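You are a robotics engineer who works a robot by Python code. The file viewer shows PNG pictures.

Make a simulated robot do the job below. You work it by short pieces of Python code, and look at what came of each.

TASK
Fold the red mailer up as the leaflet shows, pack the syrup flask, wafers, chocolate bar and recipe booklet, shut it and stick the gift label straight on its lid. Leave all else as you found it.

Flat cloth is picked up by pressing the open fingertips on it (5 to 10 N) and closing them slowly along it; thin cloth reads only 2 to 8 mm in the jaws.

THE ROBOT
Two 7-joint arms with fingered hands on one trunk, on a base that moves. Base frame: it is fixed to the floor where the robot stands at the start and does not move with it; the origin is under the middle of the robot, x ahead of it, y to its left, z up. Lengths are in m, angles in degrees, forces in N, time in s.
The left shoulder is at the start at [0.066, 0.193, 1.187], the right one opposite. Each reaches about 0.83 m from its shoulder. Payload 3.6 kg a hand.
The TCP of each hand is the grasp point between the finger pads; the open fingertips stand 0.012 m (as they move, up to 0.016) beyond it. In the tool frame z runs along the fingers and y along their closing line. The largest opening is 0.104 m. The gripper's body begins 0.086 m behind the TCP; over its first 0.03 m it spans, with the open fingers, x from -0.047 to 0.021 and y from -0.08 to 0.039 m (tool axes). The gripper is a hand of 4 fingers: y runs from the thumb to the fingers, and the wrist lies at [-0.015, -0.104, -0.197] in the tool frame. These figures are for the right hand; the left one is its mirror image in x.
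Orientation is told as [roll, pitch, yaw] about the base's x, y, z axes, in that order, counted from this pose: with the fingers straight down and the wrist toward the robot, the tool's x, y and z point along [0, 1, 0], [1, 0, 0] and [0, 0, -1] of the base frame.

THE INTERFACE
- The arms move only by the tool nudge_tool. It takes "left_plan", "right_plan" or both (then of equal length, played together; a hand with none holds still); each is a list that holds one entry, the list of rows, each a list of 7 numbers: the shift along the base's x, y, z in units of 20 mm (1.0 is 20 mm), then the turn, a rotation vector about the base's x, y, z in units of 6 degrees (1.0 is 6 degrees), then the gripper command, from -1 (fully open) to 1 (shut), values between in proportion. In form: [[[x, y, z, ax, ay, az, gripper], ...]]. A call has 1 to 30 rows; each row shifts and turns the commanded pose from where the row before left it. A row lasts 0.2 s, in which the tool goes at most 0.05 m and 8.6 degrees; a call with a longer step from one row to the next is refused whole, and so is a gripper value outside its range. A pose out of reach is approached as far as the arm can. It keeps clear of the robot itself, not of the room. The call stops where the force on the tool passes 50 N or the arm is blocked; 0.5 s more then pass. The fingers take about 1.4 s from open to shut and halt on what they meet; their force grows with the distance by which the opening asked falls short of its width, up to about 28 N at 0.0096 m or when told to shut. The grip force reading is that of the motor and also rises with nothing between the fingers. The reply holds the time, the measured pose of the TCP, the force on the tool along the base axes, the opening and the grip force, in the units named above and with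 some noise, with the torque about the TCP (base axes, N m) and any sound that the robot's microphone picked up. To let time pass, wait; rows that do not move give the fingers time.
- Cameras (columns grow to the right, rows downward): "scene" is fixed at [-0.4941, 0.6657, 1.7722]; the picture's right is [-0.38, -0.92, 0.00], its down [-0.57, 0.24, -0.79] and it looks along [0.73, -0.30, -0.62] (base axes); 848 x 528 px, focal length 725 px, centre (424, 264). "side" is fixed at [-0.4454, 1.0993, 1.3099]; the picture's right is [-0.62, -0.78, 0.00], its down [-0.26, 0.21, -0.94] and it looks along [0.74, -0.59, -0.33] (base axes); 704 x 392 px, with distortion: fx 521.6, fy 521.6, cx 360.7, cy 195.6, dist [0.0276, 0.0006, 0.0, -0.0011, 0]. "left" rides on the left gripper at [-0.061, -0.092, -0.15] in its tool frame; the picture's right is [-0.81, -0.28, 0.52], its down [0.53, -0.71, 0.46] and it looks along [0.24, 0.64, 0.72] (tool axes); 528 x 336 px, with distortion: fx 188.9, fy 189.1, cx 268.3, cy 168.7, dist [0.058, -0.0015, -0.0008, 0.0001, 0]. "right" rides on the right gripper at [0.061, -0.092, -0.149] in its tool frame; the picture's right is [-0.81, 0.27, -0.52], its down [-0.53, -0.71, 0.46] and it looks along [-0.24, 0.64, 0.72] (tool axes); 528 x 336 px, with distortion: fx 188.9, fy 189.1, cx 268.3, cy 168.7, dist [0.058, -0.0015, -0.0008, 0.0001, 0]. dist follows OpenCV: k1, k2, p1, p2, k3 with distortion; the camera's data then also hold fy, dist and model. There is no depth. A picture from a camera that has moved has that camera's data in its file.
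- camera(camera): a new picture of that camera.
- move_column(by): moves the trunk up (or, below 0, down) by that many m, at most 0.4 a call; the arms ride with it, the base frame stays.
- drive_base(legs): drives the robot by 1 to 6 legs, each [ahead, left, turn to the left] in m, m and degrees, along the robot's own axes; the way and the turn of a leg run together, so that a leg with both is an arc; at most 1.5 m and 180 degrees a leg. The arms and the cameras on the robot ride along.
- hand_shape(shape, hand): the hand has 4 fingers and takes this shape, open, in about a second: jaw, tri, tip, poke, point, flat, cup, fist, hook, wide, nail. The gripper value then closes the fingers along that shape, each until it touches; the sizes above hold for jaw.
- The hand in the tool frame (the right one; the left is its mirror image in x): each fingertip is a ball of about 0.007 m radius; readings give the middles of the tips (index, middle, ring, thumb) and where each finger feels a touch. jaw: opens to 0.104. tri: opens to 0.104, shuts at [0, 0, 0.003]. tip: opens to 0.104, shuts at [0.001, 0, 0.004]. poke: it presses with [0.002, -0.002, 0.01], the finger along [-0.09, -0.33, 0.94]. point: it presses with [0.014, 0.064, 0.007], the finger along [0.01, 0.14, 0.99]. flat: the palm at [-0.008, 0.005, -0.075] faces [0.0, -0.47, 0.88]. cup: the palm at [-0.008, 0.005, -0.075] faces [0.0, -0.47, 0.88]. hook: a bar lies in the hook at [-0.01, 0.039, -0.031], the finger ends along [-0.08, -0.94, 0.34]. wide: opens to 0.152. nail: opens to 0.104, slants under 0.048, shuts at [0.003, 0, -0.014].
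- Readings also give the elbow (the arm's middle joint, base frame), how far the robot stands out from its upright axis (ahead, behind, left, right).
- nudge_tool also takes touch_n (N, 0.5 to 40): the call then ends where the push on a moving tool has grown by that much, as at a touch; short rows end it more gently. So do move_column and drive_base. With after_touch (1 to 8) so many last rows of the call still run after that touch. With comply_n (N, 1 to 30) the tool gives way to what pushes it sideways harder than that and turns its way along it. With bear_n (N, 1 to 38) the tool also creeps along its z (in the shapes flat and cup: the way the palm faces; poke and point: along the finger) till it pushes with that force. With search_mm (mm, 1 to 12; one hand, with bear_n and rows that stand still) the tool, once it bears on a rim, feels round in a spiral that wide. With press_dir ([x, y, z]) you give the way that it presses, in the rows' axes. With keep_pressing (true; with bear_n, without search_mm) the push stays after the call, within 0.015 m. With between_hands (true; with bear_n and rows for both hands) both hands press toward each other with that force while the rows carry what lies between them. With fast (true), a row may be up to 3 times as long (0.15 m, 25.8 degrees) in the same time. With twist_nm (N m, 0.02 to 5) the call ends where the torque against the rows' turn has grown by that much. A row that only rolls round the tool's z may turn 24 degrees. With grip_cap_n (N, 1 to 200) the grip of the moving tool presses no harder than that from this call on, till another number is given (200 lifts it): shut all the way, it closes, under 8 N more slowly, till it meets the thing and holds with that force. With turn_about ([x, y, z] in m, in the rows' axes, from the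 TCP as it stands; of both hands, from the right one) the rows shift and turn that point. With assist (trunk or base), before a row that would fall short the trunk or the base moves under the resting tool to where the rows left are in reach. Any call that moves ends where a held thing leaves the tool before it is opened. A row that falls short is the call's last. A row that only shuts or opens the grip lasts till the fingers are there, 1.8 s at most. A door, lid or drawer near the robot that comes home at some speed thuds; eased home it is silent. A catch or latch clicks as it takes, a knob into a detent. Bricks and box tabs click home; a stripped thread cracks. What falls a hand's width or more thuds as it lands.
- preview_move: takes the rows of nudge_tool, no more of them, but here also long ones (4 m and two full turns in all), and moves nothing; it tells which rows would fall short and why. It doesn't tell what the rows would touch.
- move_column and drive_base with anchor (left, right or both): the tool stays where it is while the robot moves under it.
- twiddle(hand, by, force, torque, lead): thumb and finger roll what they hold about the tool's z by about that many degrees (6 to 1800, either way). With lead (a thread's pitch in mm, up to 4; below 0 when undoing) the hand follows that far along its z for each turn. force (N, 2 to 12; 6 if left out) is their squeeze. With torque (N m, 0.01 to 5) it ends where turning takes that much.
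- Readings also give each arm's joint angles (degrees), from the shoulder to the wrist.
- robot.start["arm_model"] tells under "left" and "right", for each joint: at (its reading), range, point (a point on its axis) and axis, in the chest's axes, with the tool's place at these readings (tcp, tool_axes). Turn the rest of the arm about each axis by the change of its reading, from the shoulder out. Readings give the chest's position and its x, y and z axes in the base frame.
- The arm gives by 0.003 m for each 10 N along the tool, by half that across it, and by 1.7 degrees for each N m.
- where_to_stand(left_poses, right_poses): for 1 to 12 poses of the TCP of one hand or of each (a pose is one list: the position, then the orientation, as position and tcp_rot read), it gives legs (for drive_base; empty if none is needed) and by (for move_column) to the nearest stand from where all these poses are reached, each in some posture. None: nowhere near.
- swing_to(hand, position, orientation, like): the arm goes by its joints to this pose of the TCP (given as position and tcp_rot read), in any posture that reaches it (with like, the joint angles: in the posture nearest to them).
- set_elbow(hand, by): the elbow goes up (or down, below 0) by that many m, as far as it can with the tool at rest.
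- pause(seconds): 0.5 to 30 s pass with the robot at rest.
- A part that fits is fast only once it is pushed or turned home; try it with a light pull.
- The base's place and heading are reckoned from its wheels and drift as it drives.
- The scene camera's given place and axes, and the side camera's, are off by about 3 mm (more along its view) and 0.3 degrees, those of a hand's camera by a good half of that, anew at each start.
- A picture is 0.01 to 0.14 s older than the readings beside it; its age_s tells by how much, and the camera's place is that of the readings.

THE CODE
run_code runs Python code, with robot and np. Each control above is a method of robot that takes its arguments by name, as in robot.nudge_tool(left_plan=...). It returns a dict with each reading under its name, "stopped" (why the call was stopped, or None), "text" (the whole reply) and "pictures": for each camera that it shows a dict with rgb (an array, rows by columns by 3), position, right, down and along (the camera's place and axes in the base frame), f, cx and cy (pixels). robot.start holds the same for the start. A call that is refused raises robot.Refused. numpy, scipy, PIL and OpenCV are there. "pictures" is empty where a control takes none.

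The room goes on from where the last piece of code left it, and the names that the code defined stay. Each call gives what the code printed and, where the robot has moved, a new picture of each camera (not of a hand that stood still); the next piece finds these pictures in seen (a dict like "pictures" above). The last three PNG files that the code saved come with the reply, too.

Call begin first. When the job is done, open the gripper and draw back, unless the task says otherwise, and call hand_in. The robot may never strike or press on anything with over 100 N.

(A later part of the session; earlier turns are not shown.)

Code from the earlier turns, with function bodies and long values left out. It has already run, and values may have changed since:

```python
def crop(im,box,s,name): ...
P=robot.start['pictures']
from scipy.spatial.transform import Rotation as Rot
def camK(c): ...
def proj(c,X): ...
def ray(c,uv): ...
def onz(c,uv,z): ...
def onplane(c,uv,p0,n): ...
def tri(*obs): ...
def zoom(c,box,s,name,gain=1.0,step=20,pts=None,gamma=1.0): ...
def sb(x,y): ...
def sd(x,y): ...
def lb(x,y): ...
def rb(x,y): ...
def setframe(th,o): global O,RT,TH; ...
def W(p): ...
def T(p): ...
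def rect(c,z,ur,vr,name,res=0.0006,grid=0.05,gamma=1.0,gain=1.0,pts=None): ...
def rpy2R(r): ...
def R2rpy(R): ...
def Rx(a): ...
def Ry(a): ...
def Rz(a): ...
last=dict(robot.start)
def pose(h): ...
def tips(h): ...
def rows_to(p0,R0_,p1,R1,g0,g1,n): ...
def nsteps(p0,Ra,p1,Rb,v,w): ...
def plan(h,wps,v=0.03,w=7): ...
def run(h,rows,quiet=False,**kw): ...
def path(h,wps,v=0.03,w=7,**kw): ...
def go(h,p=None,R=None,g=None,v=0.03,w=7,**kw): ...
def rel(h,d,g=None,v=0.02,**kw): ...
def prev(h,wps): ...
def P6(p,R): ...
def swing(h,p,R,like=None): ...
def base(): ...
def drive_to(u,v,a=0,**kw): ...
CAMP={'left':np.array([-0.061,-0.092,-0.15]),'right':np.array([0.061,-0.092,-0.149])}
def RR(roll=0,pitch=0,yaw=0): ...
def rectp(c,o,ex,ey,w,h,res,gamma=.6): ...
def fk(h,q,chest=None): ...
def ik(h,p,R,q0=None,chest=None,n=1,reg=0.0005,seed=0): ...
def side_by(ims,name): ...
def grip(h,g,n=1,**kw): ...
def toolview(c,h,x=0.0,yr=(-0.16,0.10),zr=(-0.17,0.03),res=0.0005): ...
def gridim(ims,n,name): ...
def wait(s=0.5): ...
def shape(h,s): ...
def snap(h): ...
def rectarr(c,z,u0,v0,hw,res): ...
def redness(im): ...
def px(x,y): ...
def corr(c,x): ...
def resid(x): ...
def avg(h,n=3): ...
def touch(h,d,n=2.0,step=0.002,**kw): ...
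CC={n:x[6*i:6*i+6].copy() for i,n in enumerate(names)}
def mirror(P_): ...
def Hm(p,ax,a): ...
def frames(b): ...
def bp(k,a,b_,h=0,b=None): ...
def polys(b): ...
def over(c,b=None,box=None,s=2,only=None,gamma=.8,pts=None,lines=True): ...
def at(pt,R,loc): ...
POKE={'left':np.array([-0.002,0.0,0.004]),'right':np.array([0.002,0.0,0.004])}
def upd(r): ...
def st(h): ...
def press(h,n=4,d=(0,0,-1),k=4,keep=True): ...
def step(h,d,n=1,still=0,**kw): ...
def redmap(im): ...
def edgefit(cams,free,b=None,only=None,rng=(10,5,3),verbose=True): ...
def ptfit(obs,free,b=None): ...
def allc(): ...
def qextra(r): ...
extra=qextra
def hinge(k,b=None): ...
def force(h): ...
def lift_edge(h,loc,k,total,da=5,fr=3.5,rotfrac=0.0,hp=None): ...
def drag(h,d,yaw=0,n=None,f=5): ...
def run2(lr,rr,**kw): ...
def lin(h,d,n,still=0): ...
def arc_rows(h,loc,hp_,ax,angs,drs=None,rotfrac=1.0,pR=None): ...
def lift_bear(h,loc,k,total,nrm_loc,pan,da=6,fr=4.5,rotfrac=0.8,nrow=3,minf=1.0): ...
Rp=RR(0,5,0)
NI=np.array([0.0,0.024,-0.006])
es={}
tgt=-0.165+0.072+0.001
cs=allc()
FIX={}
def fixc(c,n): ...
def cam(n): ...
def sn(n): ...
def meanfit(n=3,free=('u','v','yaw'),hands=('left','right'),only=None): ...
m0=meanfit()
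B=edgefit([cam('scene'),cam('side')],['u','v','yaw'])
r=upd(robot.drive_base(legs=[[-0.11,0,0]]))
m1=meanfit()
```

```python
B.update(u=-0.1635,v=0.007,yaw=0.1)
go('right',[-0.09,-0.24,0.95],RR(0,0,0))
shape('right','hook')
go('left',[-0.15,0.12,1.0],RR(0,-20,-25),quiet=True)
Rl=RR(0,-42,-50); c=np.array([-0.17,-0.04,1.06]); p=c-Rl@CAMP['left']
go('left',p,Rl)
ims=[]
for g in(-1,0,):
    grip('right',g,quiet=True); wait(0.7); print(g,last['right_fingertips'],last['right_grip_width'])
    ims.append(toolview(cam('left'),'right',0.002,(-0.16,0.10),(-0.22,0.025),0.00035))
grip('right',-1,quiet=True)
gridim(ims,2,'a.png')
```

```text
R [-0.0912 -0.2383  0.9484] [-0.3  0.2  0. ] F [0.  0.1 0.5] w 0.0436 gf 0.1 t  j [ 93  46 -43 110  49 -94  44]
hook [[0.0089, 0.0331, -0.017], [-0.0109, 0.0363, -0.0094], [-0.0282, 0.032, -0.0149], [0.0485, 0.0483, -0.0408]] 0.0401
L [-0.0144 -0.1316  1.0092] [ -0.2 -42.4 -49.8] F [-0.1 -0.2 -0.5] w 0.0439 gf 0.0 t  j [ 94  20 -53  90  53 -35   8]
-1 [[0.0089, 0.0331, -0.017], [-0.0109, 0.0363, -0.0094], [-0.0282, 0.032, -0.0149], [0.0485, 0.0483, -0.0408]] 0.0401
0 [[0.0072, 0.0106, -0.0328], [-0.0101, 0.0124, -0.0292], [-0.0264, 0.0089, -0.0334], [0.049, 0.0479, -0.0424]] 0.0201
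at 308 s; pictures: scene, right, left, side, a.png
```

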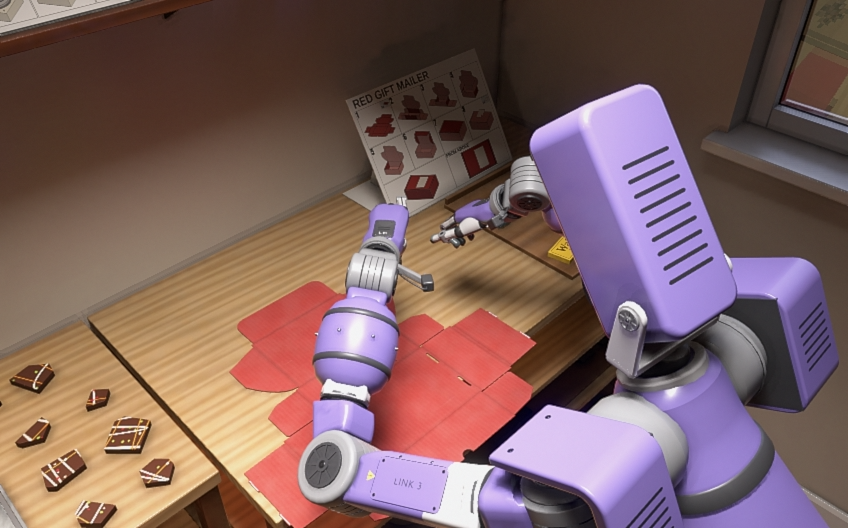

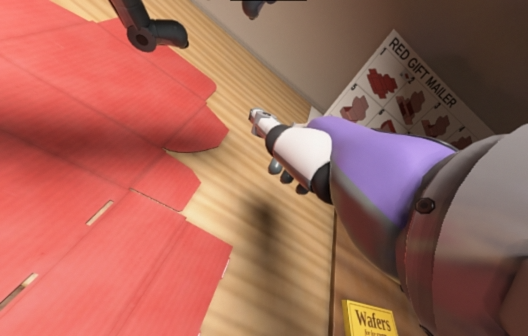

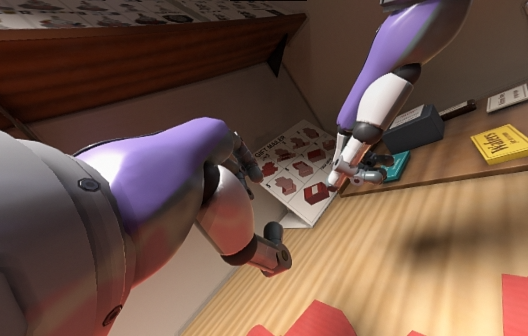

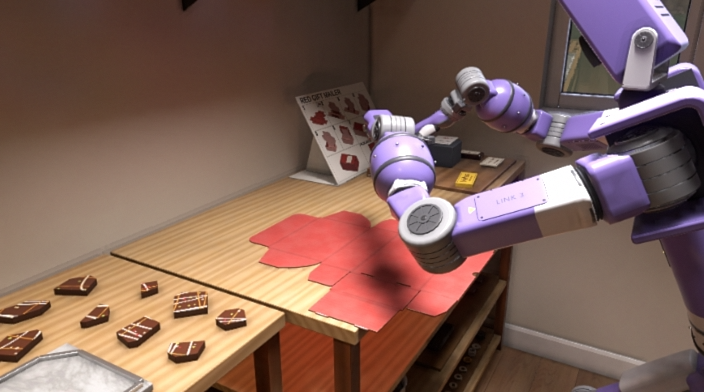

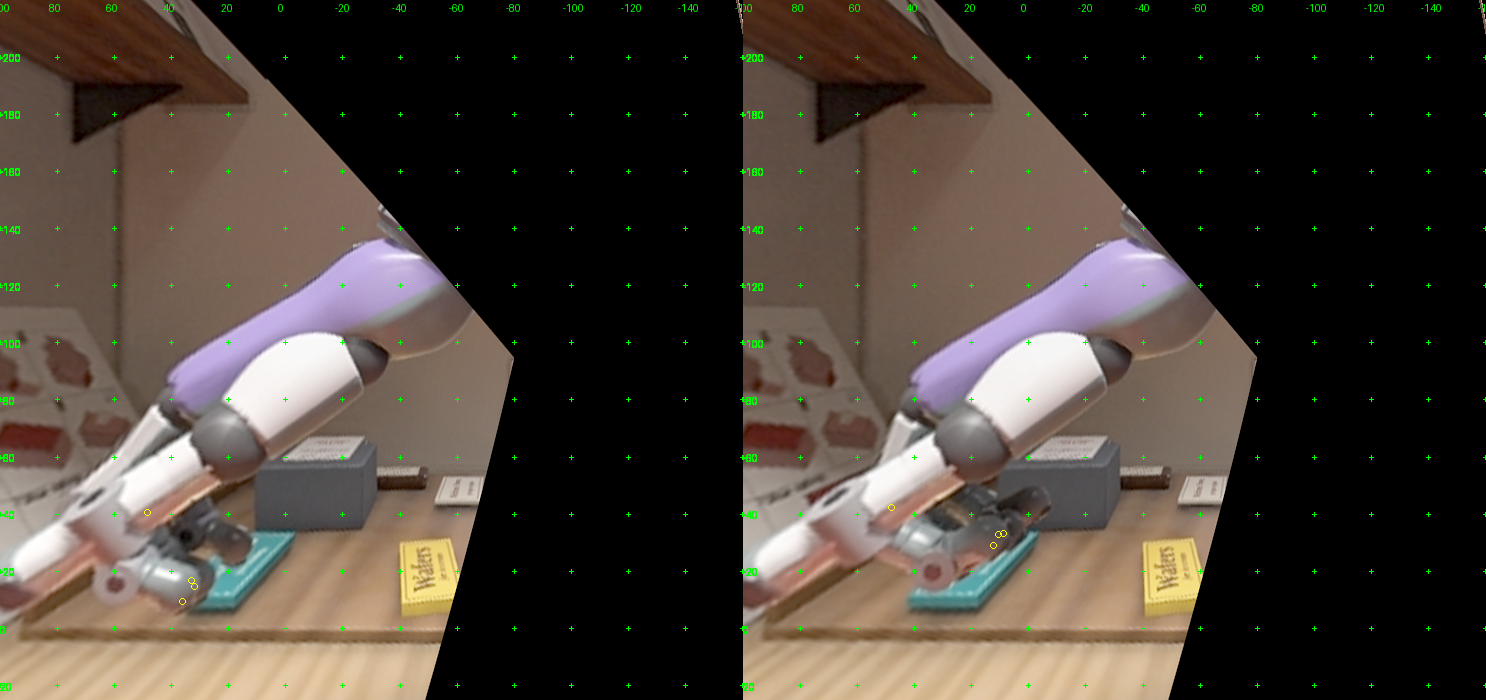

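```python
def chest(du=0,dv=0): return (T(last['chest position'])+[du,dv,0],RT.T@np.array(last['chest axes']).T)
def chk(h,p,R,ch=None,q0=None):
    e,q,m,el=ik(h,np.array(p,float),R,q0=q0,chest=ch)[0]; print(h,np.array(p),R2rpy(R).round(0),'err %.3f'%e,q.round(0),'marg %d'%m,'elb',el.round(2)); return q
HK=np.array([-0.01,0.040,-0.028])
for du in(0.05,0.08):
    ch=chest(du); print(du)
    chk('left',[-0.245,0.04,0.80],RR(0,5,-60),ch); chk('left',[-0.19,0.02,0.815],RR(0,0,-10),ch); chk('left',[-0.18,0.04,0.815],RR(0,0,-30),ch)
    for e,pt in(((0.225,-0.05,0.91),-10),((0.20,-0.05,0.975),-25),((-0.087,-0.05,1.1),-45),((-0.2,-0.05,1.08),-45),((-0.2,-0.05,1.08),-20)):
        R=RR(0,pt,0); chk('right',at(e,R,HK),R,ch)
```

```text
0.05
left [-0.245  0.04   0.8  ] [  0.   5. -60.] err 0.000 [ 87.  55. -74. 135.  57. -64.  18.] marg 8 elb [-0.37  0.4   0.99]
left [-0.19   0.02   0.815] [  0.   0. -10.] err 0.000 [104.  41. -92. 135.  33. -86.  85.] marg 8 elb [-0.3   0.34  1.02]
left [-0.18   0.04   0.815] [  0.   0. -30.] err 0.000 [ 92.  51. -77. 133.  40. -71.  53.] marg 11 elb [-0.35  0.38  1.  ]
right [ 0.1905 -0.04    0.8755] [  0. -10.   0.] err 0.071 [115. -11. -73.  11.  46. -40.  34.] marg 9 elb [-0.24 -0.14  1.07]
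right [ 0.1756 -0.04    0.9327] [  0. -25.   0.] err 0.000 [110.   7. -71.  54.  20. -55.  58.] marg 29 elb [-0.23 -0.24  1.05]
right [-0.0955 -0.04    1.0519] [  0. -45.   0.] err 0.000 [ 108.   24.  -75.  135.    0. -111.   76.] marg 4 elb [-0.25 -0.33  1.04]
right [-0.2085 -0.04    1.0319] [  0. -45.   0.] err 0.222 [ 167.   -4. -112.  141.   64. -112.  148.] marg 3 elb [-0.31 -0.18  1.31]
right [-0.228 -0.04   1.04 ] [  0. -20.   0.] err 0.070 [ 155.   19.  -91.  141.   72. -103.  120.] marg 3 elb [-0.28 -0.3   1.27]
0.08
left [-0.245  0.04   0.8  ] [  0.   5. -60.] err 0.007 [ 87.  57. -77. 141.  54. -64.  23.] marg 3 elb [-0.35  0.4   1.  ]
left [-0.19   0.02   0.815] [  0.   0. -10.] err 0.000 [105.  41. -95. 141.  31. -90.  90.] marg 3 elb [-0.27  0.34  1.02]
left [-0.18   0.04   0.815] [  0.   0. -30.] err 0.000 [ 91.  52. -79. 139.  37. -73.  57.] marg 5 elb [-0.32  0.39  1.  ]
right [ 0.1905 -0.04    0.8755] [  0. -10.   0.] err 0.000 [112.   0. -73.  37.  39. -55.  45.] marg 23 elb [-0.2  -0.2   1.05]
right [ 0.1756 -0.04    0.9327] [  0. -25.   0.] err 0.000 [107.  11. -69.  67.  17. -62.  60.] marg 34 elb [-0.2  -0.26  1.03]
right [-0.0955 -0.04    1.0519] [  0. -45.   0.] err 0.000 [ 138.   23. -100.  140.   21. -112.  108.] marg 3 elb [-0.22 -0.32  1.18]
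right [-0.2085 -0.04    1.0319] [  0. -45.   0.] err 0.294 [ 167.   -4. -105.  141.   73. -112.  147.] marg 3 elb [-0.28 -0.18  1.32]
right [-0.228 -0.04   1.04 ] [  0. -20.   0.] err 0.136 [ 159.   15.  -89.  141.   81. -105.  125.] marg 3 elb [-0.26 -0.28  1.29]
at 308 s; pictures: none, as the robot has not moved
```

```python
go('left',[-0.15,0.10,0.95],RR(0,0,-40),quiet=True)
shape('left','poke')
r=upd(robot.drive_base(legs=[[0.065,0,0]])); extra(r); print(base())
B=edgefit(allc(),['u','v','yaw'])
go('right',[0.10,-0.16,1.05],RR(0,-20,0))
RH=RR(0,0,-65); c0=bp('base',-0.066,0.05); print(c0)
go('left',at([c0[0],c0[1],0.86],RH,POKE['left']),RH)
go('left',at([c0[0],c0[1],0.812],RH,POKE['left']),RH,v=0.015)
UE=-0.201
for i in range(3):
    step('left',[0.0002,0,-0.003],2,3)
```

```text
poke [[-0.0034, -0.0007, 0.0034], [0.0081, -0.0033, -0.0465], [0.0253, -0.0067, -0.0552], [-0.0056, -0.0032, -0.0411]] 0.0002
(array([-0.599 , -0.0343]), np.float64(0.04663973953181255))
fit {'u': -0.1626, 'v': 0.0069, 'yaw': -0.1} n [119, 118, 88, 130] med 0.45
R [ 0.1002 -0.1591  1.0502] [  0.  -19.6   0. ] F [-0.3  0.9  0.1] w 0.0399 gf 0.2 t  j [107  27 -47  90  31 -83  41]
[-0.2285  0.057   0.8015]
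L [-0.2277  0.0569  0.8626] [  0.3   0.  -65.1] F [ 0.4 -0.3  0.5] w 0.0002 gf 0.0 t  j [ 82  60 -55 139  72 -66   6]
L [-0.2267  0.0599  0.8154] [ -0.5  -0.1 -65.1] F [-0.4 -0.4  0.2] w 0.0002 gf 0.1 t  j [ 77  61 -60 136  66 -60   3]
L [-0.2255  0.0596  0.8125] [ -0.4  -0.1 -65.1] F [ 0.  -0.1  0.1] w 0.0002 gf 0.1 t  j [ 76  60 -60 135  66 -59   3]
L [-0.225   0.0585  0.8112] [ -0.5  -0.2 -65.1] F [-1.2 -0.5  3.5] w 0.0002 gf 0.0 t [[-0.0044, 0.0013, 0.0092], None, None, None] j [ 76  60 -60 135  65 -59   3]
L [-0.2257  0.0599  0.8084] [ -0.4  -0.2 -65.1] F [-1.1  1.7  4.2] w 0.0002 gf 0.1 t [[0.0024, 0.0017, 0.01], None, None, None] j [ 76  60 -61 135  65 -59   3]
at 323 s; pictures: scene, right, left, side
```

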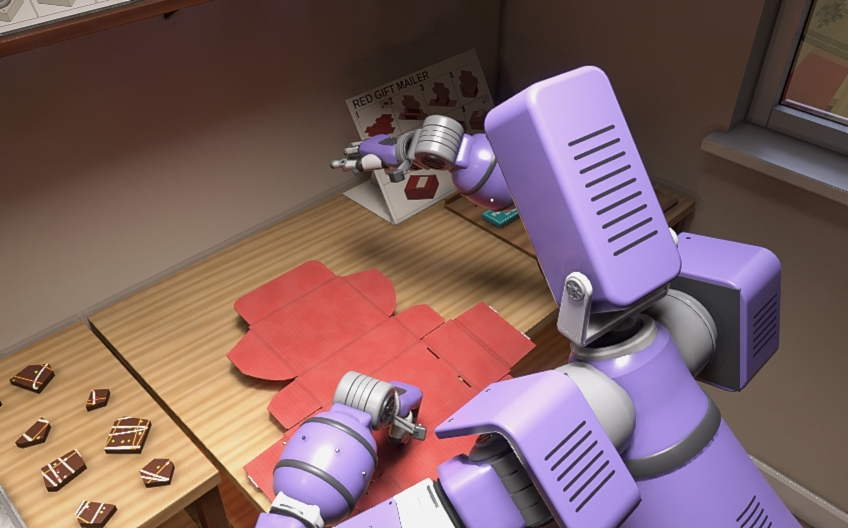

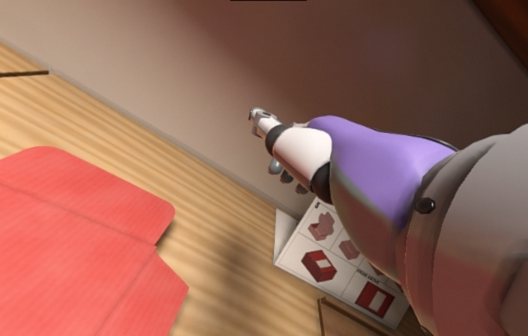

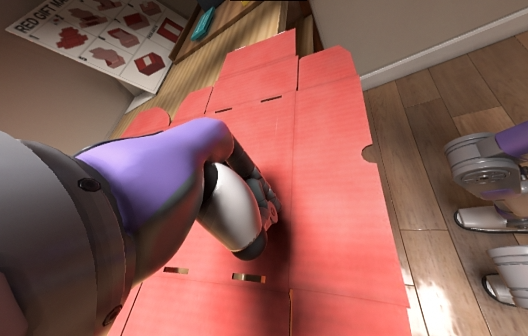

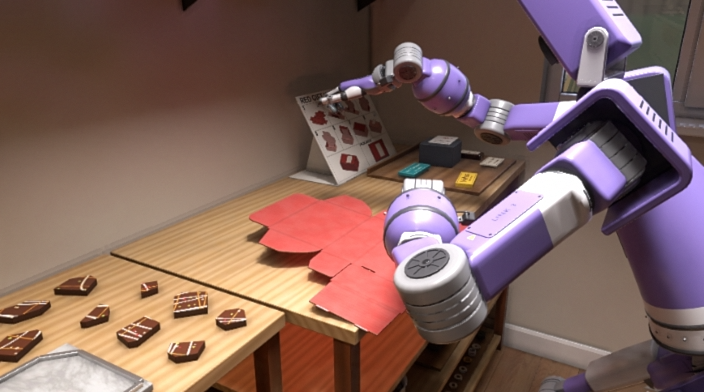

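```python
step('left',[0.0,0,-0.003],2,3)
cs=allc()
def multifit(cs,free,inits,b=None,only=None,rng=(12,6,3)):
    best=None
    for ini in inits:
        bb=dict(B if b is None else b); bb.update(ini)
        try: bb=edgefit(cs,free,b=bb,only=only,rng=rng,verbose=True)
        except Exception as ex: print(ex)
    return bb
Bt=multifit(cs,['u','v','yaw','pitch','dz','back'],[dict(pitch=-a,dz=0.038*np.sin(np.radians(a)),back=-2) for a in(10,20,15)])
side_by([over(cs[3],Bt,box=(220,150,480,350),s=3),over(cs[1],Bt,box=(0,60,320,336),s=2.2)],'a.png'); print(bp('tuck',.375,-.04,b=Bt))
```

```text
L [-0.2248  0.0594  0.8062] [ -0.5  -0.2 -65.1] F [-2.   1.2  3.8] w 0.0002 gf 0.0 t [[0.0032, 0.0028, 0.0103], None, None, None] j [ 75  60 -61 135  64 -58   3]
fit {'u': -0.168, 'v': 0.0079, 'yaw': -0.1, 'pitch': -18.6, 'dz': 0.0139, 'back': -3.2} n [116, 49, 153, 111] med 0.66
fit {'u': -0.1679, 'v': 0.0078, 'yaw': -0.1, 'pitch': -18.5, 'dz': 0.0139, 'back': -3.1} n [114, 49, 153, 111] med 0.70
fit {'u': -0.1679, 'v': 0.0079, 'yaw': -0.1, 'pitch': -18.5, 'dz': 0.0139, 'back': -3.1} n [115, 49, 153, 111] med 0.67
[ 0.1923 -0.0325  0.919 ]
at 324 s; pictures: scene, side, a.png
```

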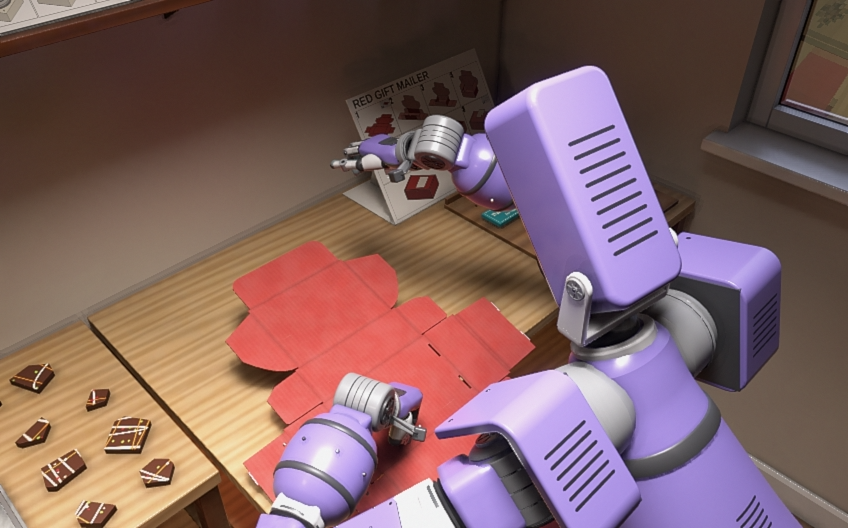

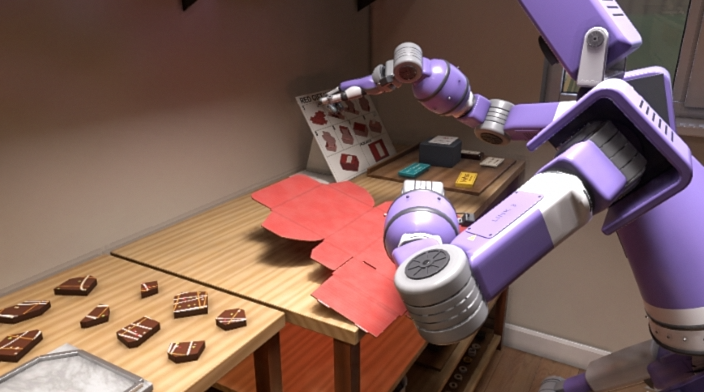

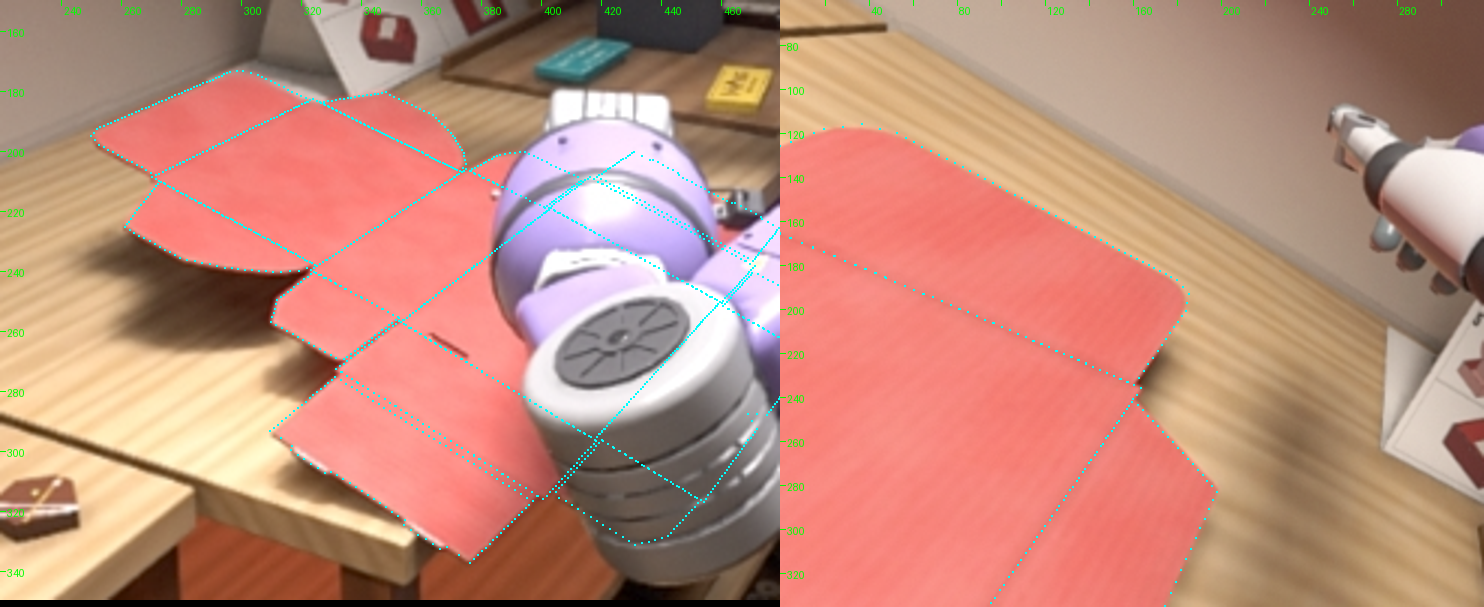

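```python
e=bp('tuck',.375,-.02,b=Bt); Rk=RR(12,-10,0)
chk('right',at(e,Rk,[0.009,0.012,-0.033]),Rk)
path('right',[(at(e+[0,0,0.06],Rk,[0.009,0.012,-0.033]),Rk)],v=0.025)
path('right',[(at(e,Rk,[0.009,0.012,-0.033]),Rk)],v=0.01)
path('right',[(at(e,Rk,[0.009,0.044,-0.033]),Rk)],v=0.006)
cs=allc(); Bt=edgefit(cs,['u','v','yaw','pitch','dz','back'],b=Bt); print(bp('tuck',.375,-.02,b=Bt),tips('right'))
side_by([over(cs[3],Bt,box=(220,110,400,260),s=4,lines=False),over(cs[1],Bt,box=(150,60,400,300),s=2.5,lines=False)],'a.png')
```

```text
right [ 0.1865 -0.0145  0.8833] [ 12. -10.  -0.] err 0.000 [112.  -0. -71.  33.  49. -46.  42.] marg 22 elb [-0.21 -0.2   1.06]
R [ 0.187  -0.0133  0.9424] [ 12.  -10.    0.1] F [-0.4 -0.1 -1. ] w 0.0399 gf 0.1 t  j [112  -4 -48  33  34 -56  34]
R [ 0.187  -0.0143  0.8815] [ 12.  -10.1   0. ] F [ 0.   0.3 -1.1] w 0.0399 gf 0.1 t  j [109  -2 -60  32  41 -47  38]
R [ 0.1544 -0.0149  0.8782] [ 12.  -10.1   0. ] F [ 0.  -0.2 -0.7] w 0.0399 gf 0.1 t  j [104   6 -62  53  35 -56  49]
fit {'u': -0.1648, 'v': 0.0106, 'yaw': 0.0, 'pitch': -6.9, 'dz': 0.0062, 'back': 12.6} n [70, 3, 63, 59] med 0.77
[ 0.1925 -0.0092  0.9165] [[ 0.1843 -0.0106  0.9005]
 [ 0.1889 -0.0273  0.8934]
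 [ 0.1827 -0.0455  0.8937]
 [ 0.1924  0.0243  0.9375]]
at 329 s; pictures: scene, right, side, a.png
```

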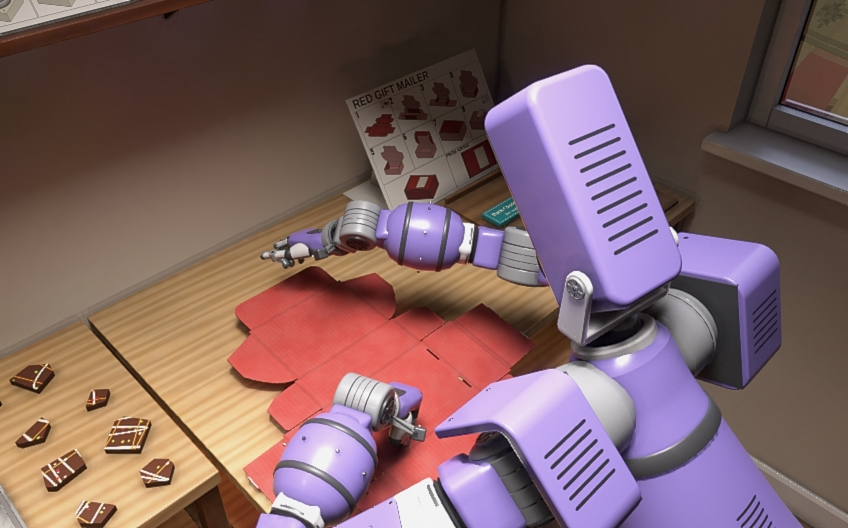

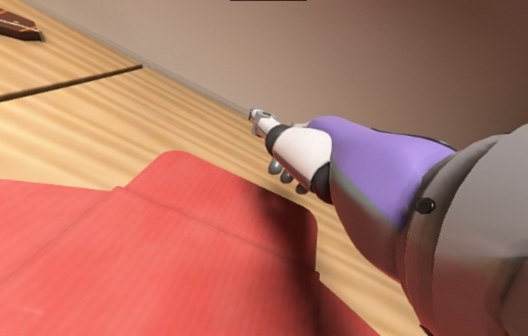

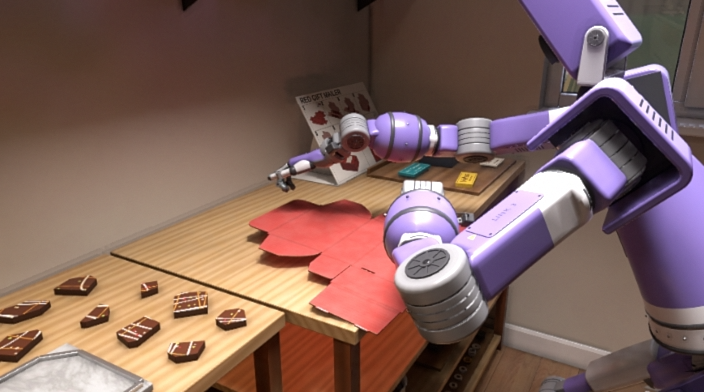

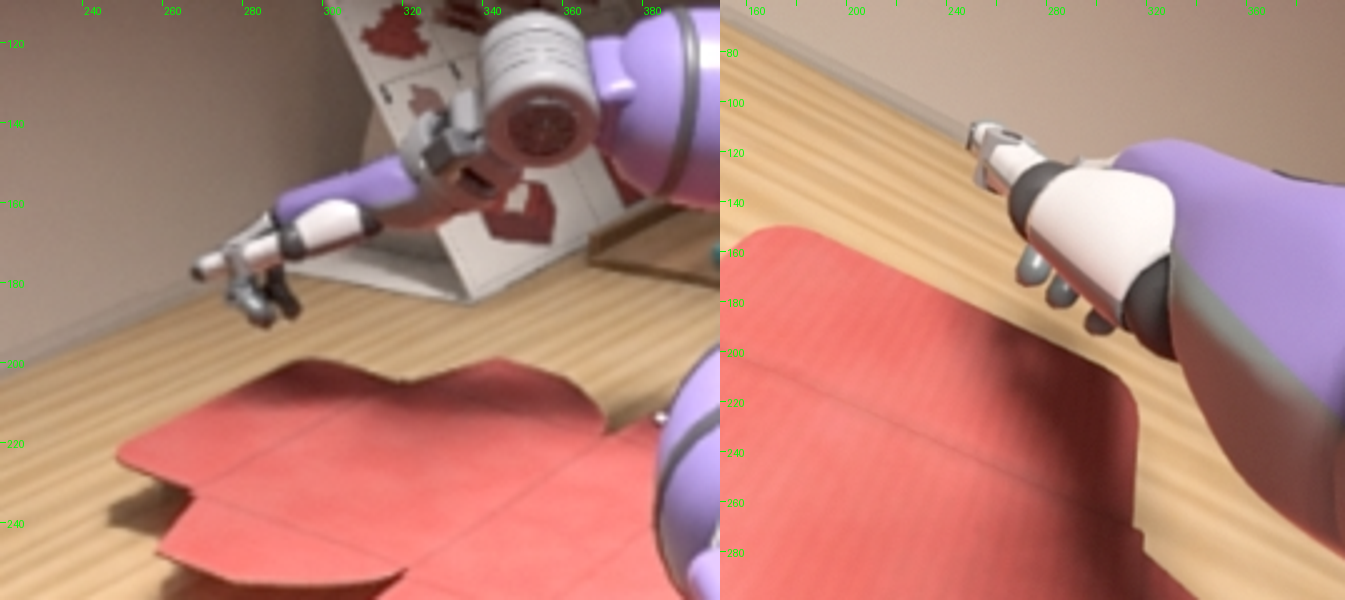

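```python
wait(0.5); st('left'); print(last['left_fingertips'],T(last['chest position']))
cs=allc()
Bt=multifit(cs,['u','v','yaw','pitch','dz','back'],[dict(pitch=-a,dz=0.038*np.sin(np.radians(a)),back=-3) for a in(10,7)])
print(bp('tuck',.375,-.02,b=Bt)); over(cs[0],Bt,s=2.5).save('a.png')
```

```text
L [-0.2253  0.0597  0.8047] [ -0.5  -0.1 -65.1] F [-0.7  0.8  3.2] w 0.0002 gf 0.1 t [[-0.0055, -0.0071, 0.0073], None, None, None] j [ 75  60 -61 135  64 -58   2]
[[-0.0048, -0.0078, -0.0013], [0.0081, -0.0033, -0.0465], [0.0253, -0.0067, -0.0552], [-0.0056, -0.0032, -0.0411]] [-0.5371 -0.0361  1.1175]
fit {'u': -0.1655, 'v': 0.0089, 'yaw': 0.0, 'pitch': -8.2, 'dz': 0.0063, 'back': -2.8} n [96, 57, 136, 100] med 0.54
fit {'u': -0.1654, 'v': 0.0089, 'yaw': 0.0, 'pitch': -8.2, 'dz': 0.0063, 'back': -2.8} n [96, 57, 136, 100] med 0.54
[ 0.2075 -0.011   0.8469]
at 330 s; pictures: scene, side, a.png
```

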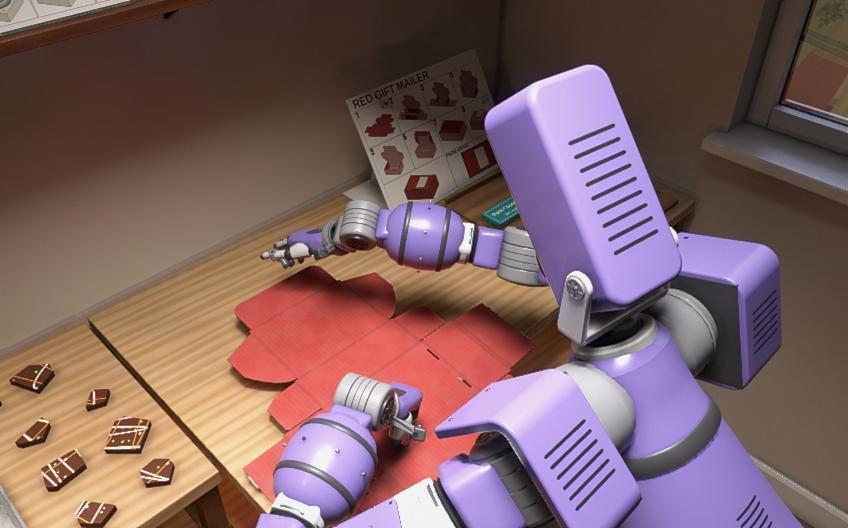

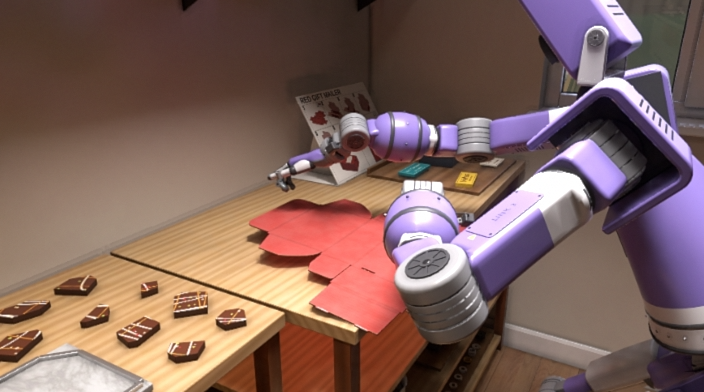

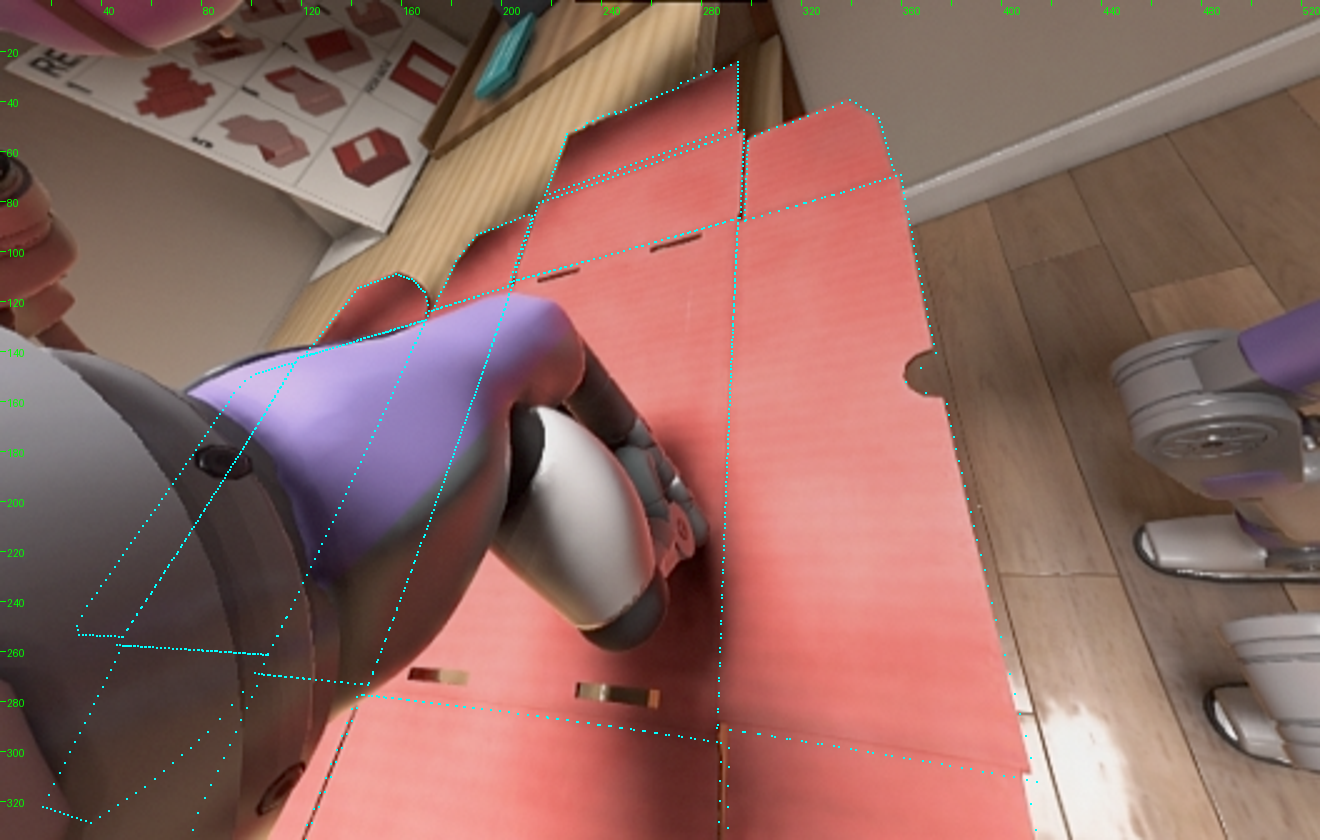

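```python
step('right',[0.034,0,0.005],4,0)
step('left',[0.0,0,-0.005],3,3); wait(1.0); print(last['left_fingertips'][0])
cs=allc()
Bt=multifit(cs,['u','v','yaw','pitch','dz','back'],[dict(pitch=-a,dz=0.038*np.sin(np.radians(a)),back=-3) for a in(12,22,17)])
print(bp('tuck',.375,-.02,b=Bt),tips('right'))
```

```text
R [ 0.1877 -0.0142  0.8849] [11.9 -9.9 -0.4] F [-0.1 -0.4 -0.4] w 0.0399 gf 0.0 t  j [110  -3 -59  29  40 -47  37]
L [-0.2243  0.0598  0.8004] [ -0.4  -0.2 -65. ] F [-1.1  1.2  3.7] w 0.0002 gf 0.1 t [[0.0021, -0.0067, 0.0068], None, None, None] j [ 75  60 -61 134  63 -58   2]
[-0.0048, -0.0078, -0.0013]
fit {'u': -0.1673, 'v': 0.0087, 'yaw': -0.2, 'pitch': -16.6, 'dz': 0.0123, 'back': -1.7} n [113, 36, 144, 107] med 0.55
fit {'u': -0.1673, 'v': 0.0087, 'yaw': -0.2, 'pitch': -16.6, 'dz': 0.0123, 'back': -1.7} n [113, 36, 144, 107] med 0.54
fit {'u': -0.1673, 'v': 0.0087, 'yaw': -0.2, 'pitch': -16.6, 'dz': 0.0123, 'back': -1.7} n [113, 36, 144, 107] med 0.55
[ 0.1944 -0.0123  0.9125] [[ 0.2179 -0.0105  0.9073]
 [ 0.2223 -0.0272  0.9002]
 [ 0.216  -0.0454  0.9005]
 [ 0.2264  0.0244  0.9441]]
at 334 s; pictures: scene, right, left, side
```

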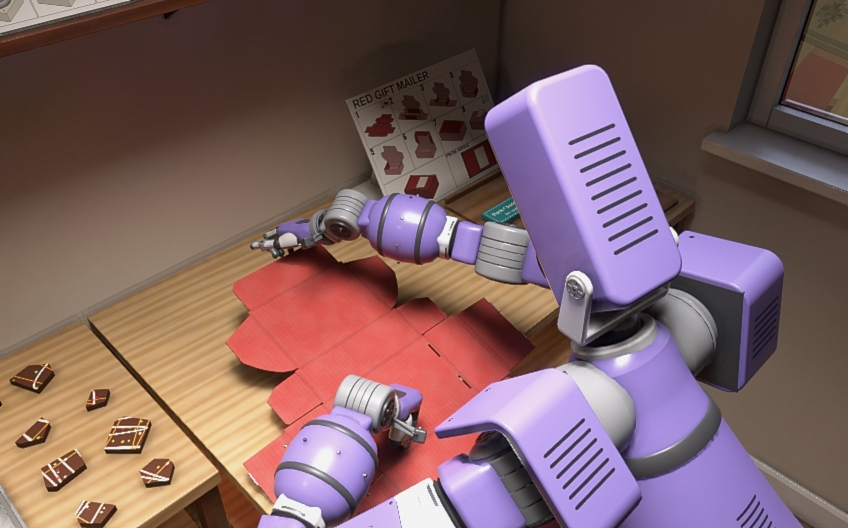

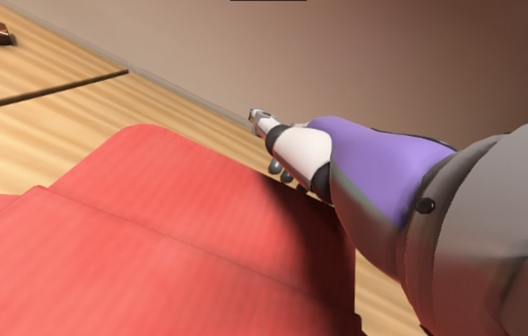

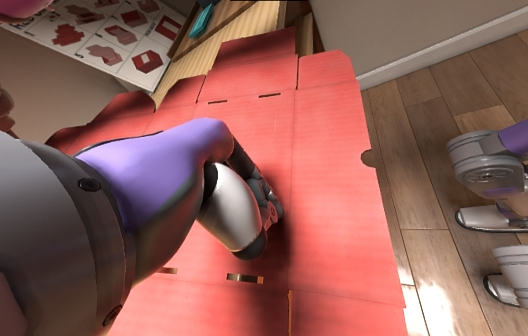

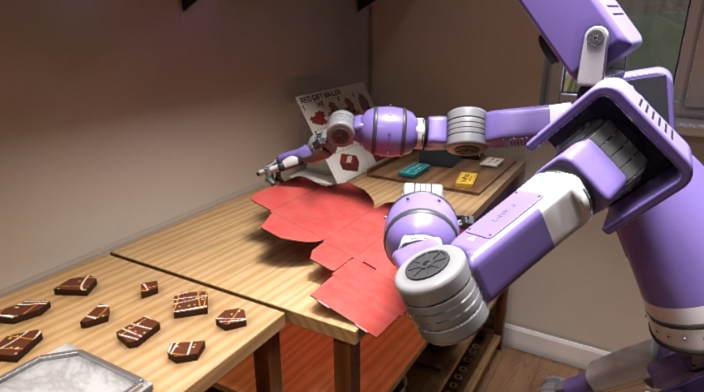

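```python
step('right',[-0.004,0,-0.014],3,0); step('right',[-0.035,0,0],5,2)
cs=allc(); Bt=edgefit(cs,['u','v','yaw','pitch','dz','back'],b=Bt); print(bp('tuck',.375,-.02,b=Bt),tips('right'))
side_by([over(cs[3],Bt,box=(220,110,400,260),s=4,lines=False),over(cs[1],Bt,box=(150,60,400,300),s=2.5,lines=False)],'a.png')
```

```text
R [ 0.1852 -0.0149  0.8696] [ 11.9 -10.   -0.5] F [ 0.2 -0.8  1.6] w 0.0399 gf 0.1 t  j [109  -1 -66  32  44 -46  41]
R [ 0.15   -0.0168  0.8711] [ 11.8 -10.   -0.5] F [ 2.7 -0.7  0.5] w 0.0398 gf 0.0 t [[0.0108, 0.0475, -0.0356], None, [-0.0324, 0.0478, -0.0481], None] j [106   9 -70  55  39 -54  55]
fit {'u': -0.1714, 'v': 0.009, 'yaw': -0.4, 'pitch': -18.0, 'dz': 0.0114, 'back': -1.6} n [128, 25, 127, 101] med 0.71
[ 0.1877 -0.0133  0.9204] [[ 0.18   -0.0127  0.8934]
 [ 0.1844 -0.0294  0.8863]
 [ 0.1799 -0.0472  0.8865]
 [ 0.1885  0.0222  0.9302]]
at 336 s; pictures: scene, right, side, a.png
```

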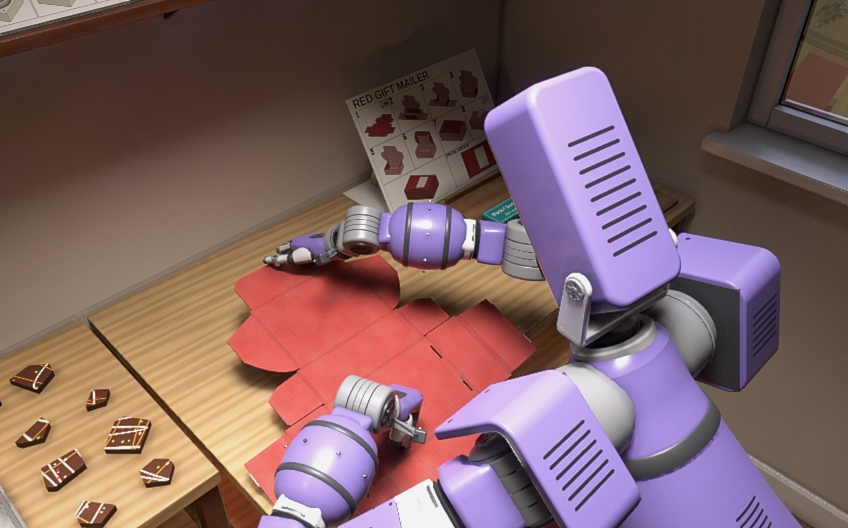

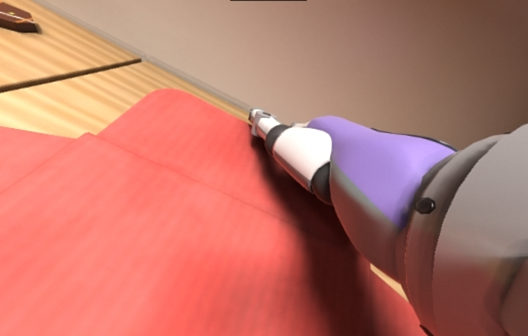

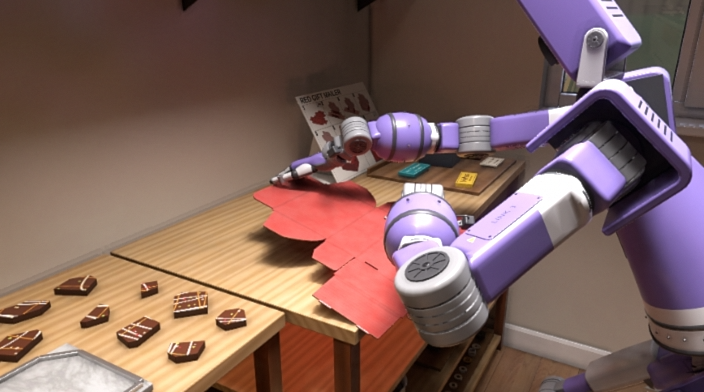

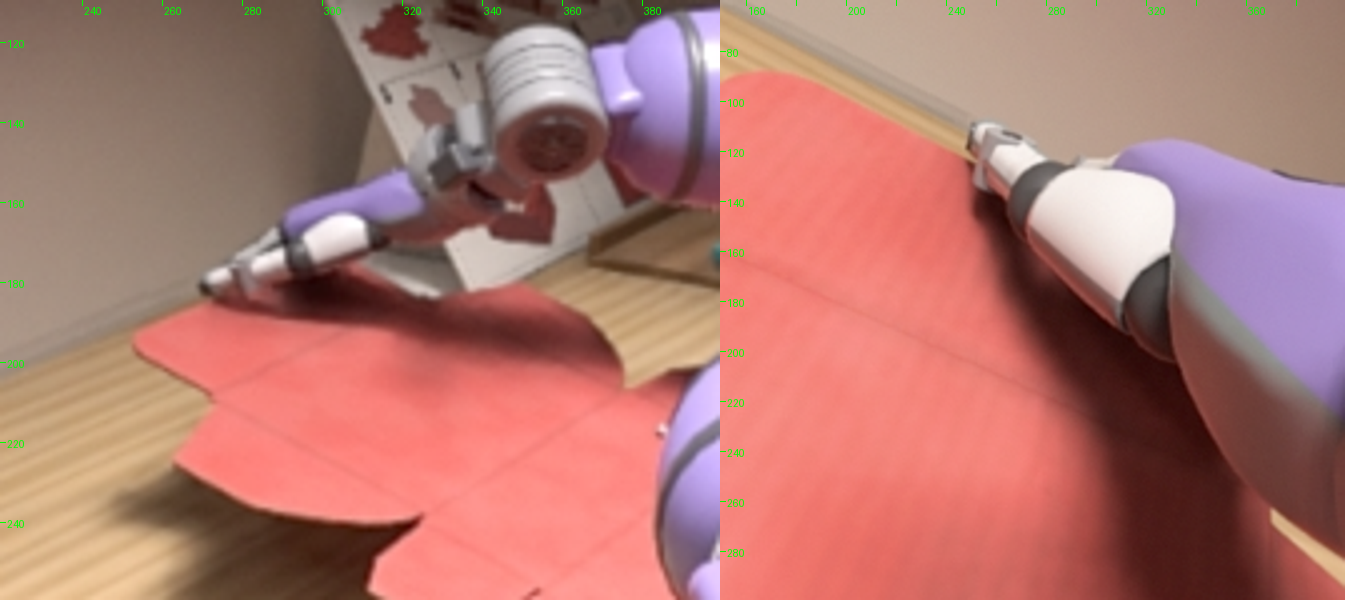

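```python
step('right',[0.001,0,0.004],2,0)
step('left',[0,0,0.015],6,1); rel('left',[0,0,0.08],quiet=True)
wait(0.5); st('right')
cs=allc(); Bt=multifit(cs,['u','v','yaw','pitch','dz','back','lid'],[dict(pitch=-a,dz=0.03*np.sin(np.radians(a)),back=16-a,lid=2) for a in(4,10)],b=Bt); print(bp('tuck',.375,-.02,b=Bt),tips('right'))
```

```text
R [ 0.1498 -0.015   0.8737] [11.9 -9.9 -0.5] F [-0.1 -0.3  0.3] w 0.0396 gf 0.1 t [[0.0107, 0.0463, -0.0361], None, [-0.0318, 0.0458, -0.0476], None] j [107   8 -70  55  40 -54  54]
L [-0.2236  0.0591  0.8151] [ -0.4  -0.1 -65.2] F [-0.1  0.1  0.1] w 0.0002 gf 0.1 t  j [ 76  60 -60 136  66 -60   3]
R [ 0.1502 -0.0149  0.8736] [ 11.9 -10.   -0.5] F [-0.  -0.4 -0.1] w 0.0397 gf 0.2 t  j [107   9 -70  55  39 -54  54]
fit {'u': -0.1768, 'v': 0.0095, 'yaw': -0.4, 'pitch': -13.8, 'dz': 0.0105, 'back': 3.5, 'lid': -2.6} n [91, 34, 114, 105] med 0.65
fit {'u': -0.1767, 'v': 0.0095, 'yaw': -0.4, 'pitch': -13.8, 'dz': 0.0105, 'back': 3.5, 'lid': -2.6} n [91, 34, 114, 104] med 0.65
[ 0.1852 -0.0132  0.9093] [[ 0.1799 -0.0107  0.8966]
 [ 0.1846 -0.0276  0.8888]
 [ 0.1792 -0.0457  0.8883]
 [ 0.1887  0.024   0.9327]]
at 341 s; pictures: scene, right, left, side
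```

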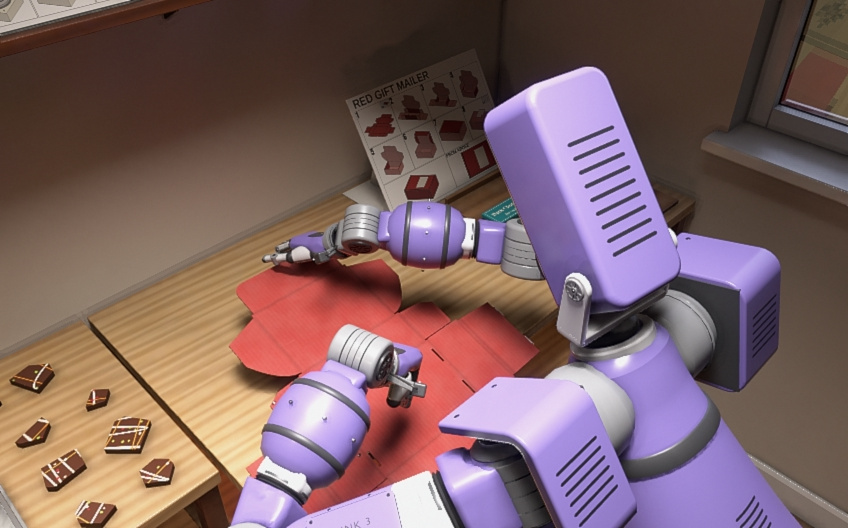

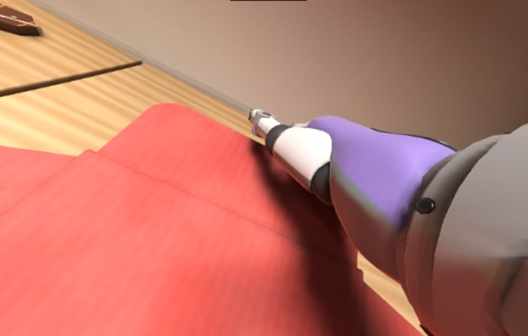

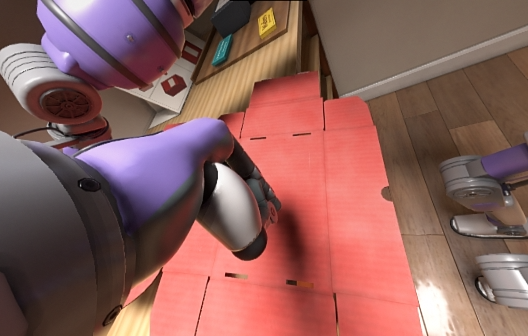

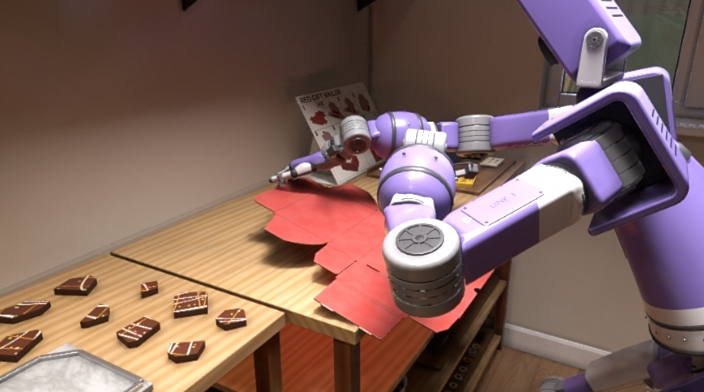

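```python
RH=RR(0,-12,-25)
lr=plan('left',[(at([-0.165,0.03,0.84],RH,POKE['left']),RH)],0.03,7)
rr=lin('right',[-0.005,0,0],2,len(lr)-2)
run2(lr,rr)
lr=lin('left',[0,0,-0.028],6,1); rr=lin('right',[-0.002,0,0],6,1); run2(lr,rr)
press('left',5); print(last['left_fingertips'][0])
cs=allc(); B=multifit(cs,['u','v','yaw','back','lid'],[dict(u=-0.178,back=17,lid=5)]); print(bp('tuck',.375,-.02),tips('right'))
```

```text
L [-0.1664  0.0329  0.8462] [ -0.2 -11.7 -24.8] F [-0.8 -0.3 -0.4] w 0.0002 gf 0.0 t  j [ 72  48 -58 142  24 -77  52]
R [ 0.1456 -0.0149  0.8739] [ 12.  -10.   -0.3] F [-0.3 -0.2 -0.5] w 0.0397 gf 0.1 t  j [106   9 -70  57  39 -55  56]
L [-0.1654  0.0328  0.8184] [  0.  -11.9 -25. ] F [1.  0.3 4.4] w 0.0002 gf 0.0 t [[-0.0048, 0.0049, 0.0104], None, None, None] j [ 68  49 -59 139  19 -73  52]
R [ 0.1438 -0.0158  0.8733] [ 12.  -10.   -0.5] F [ 0.2 -0.2  0.1] w 0.0397 gf 0.0 t [[0.0096, 0.04, -0.026], None, None, None] j [106  10 -70  58  39 -55  56]
L [-0.1642  0.0333  0.8192] [ -0.1 -11.8 -25.2] F [0.5 0.4 3.9] w 0.0002 gf 0.0 t [[-0.0053, 0.0031, 0.0107], None, None, None] j [ 68  49 -59 139  19 -73  52]
[-0.0018, -0.0001, 0.0037]
fit {'u': -0.1753, 'v': 0.007, 'yaw': -0.0, 'back': 28.4, 'lid': -9.9} n [69, 37, 126, 101] med 0.74
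[ 0.1788 -0.0133  0.9089] [[ 0.1747 -0.0115  0.896 ]
 [ 0.1781 -0.0285  0.8886]
 [ 0.1727 -0.0466  0.8882]
 [ 0.1822  0.023   0.9327]]
at 345 s; pictures: scene, right, left, side
```

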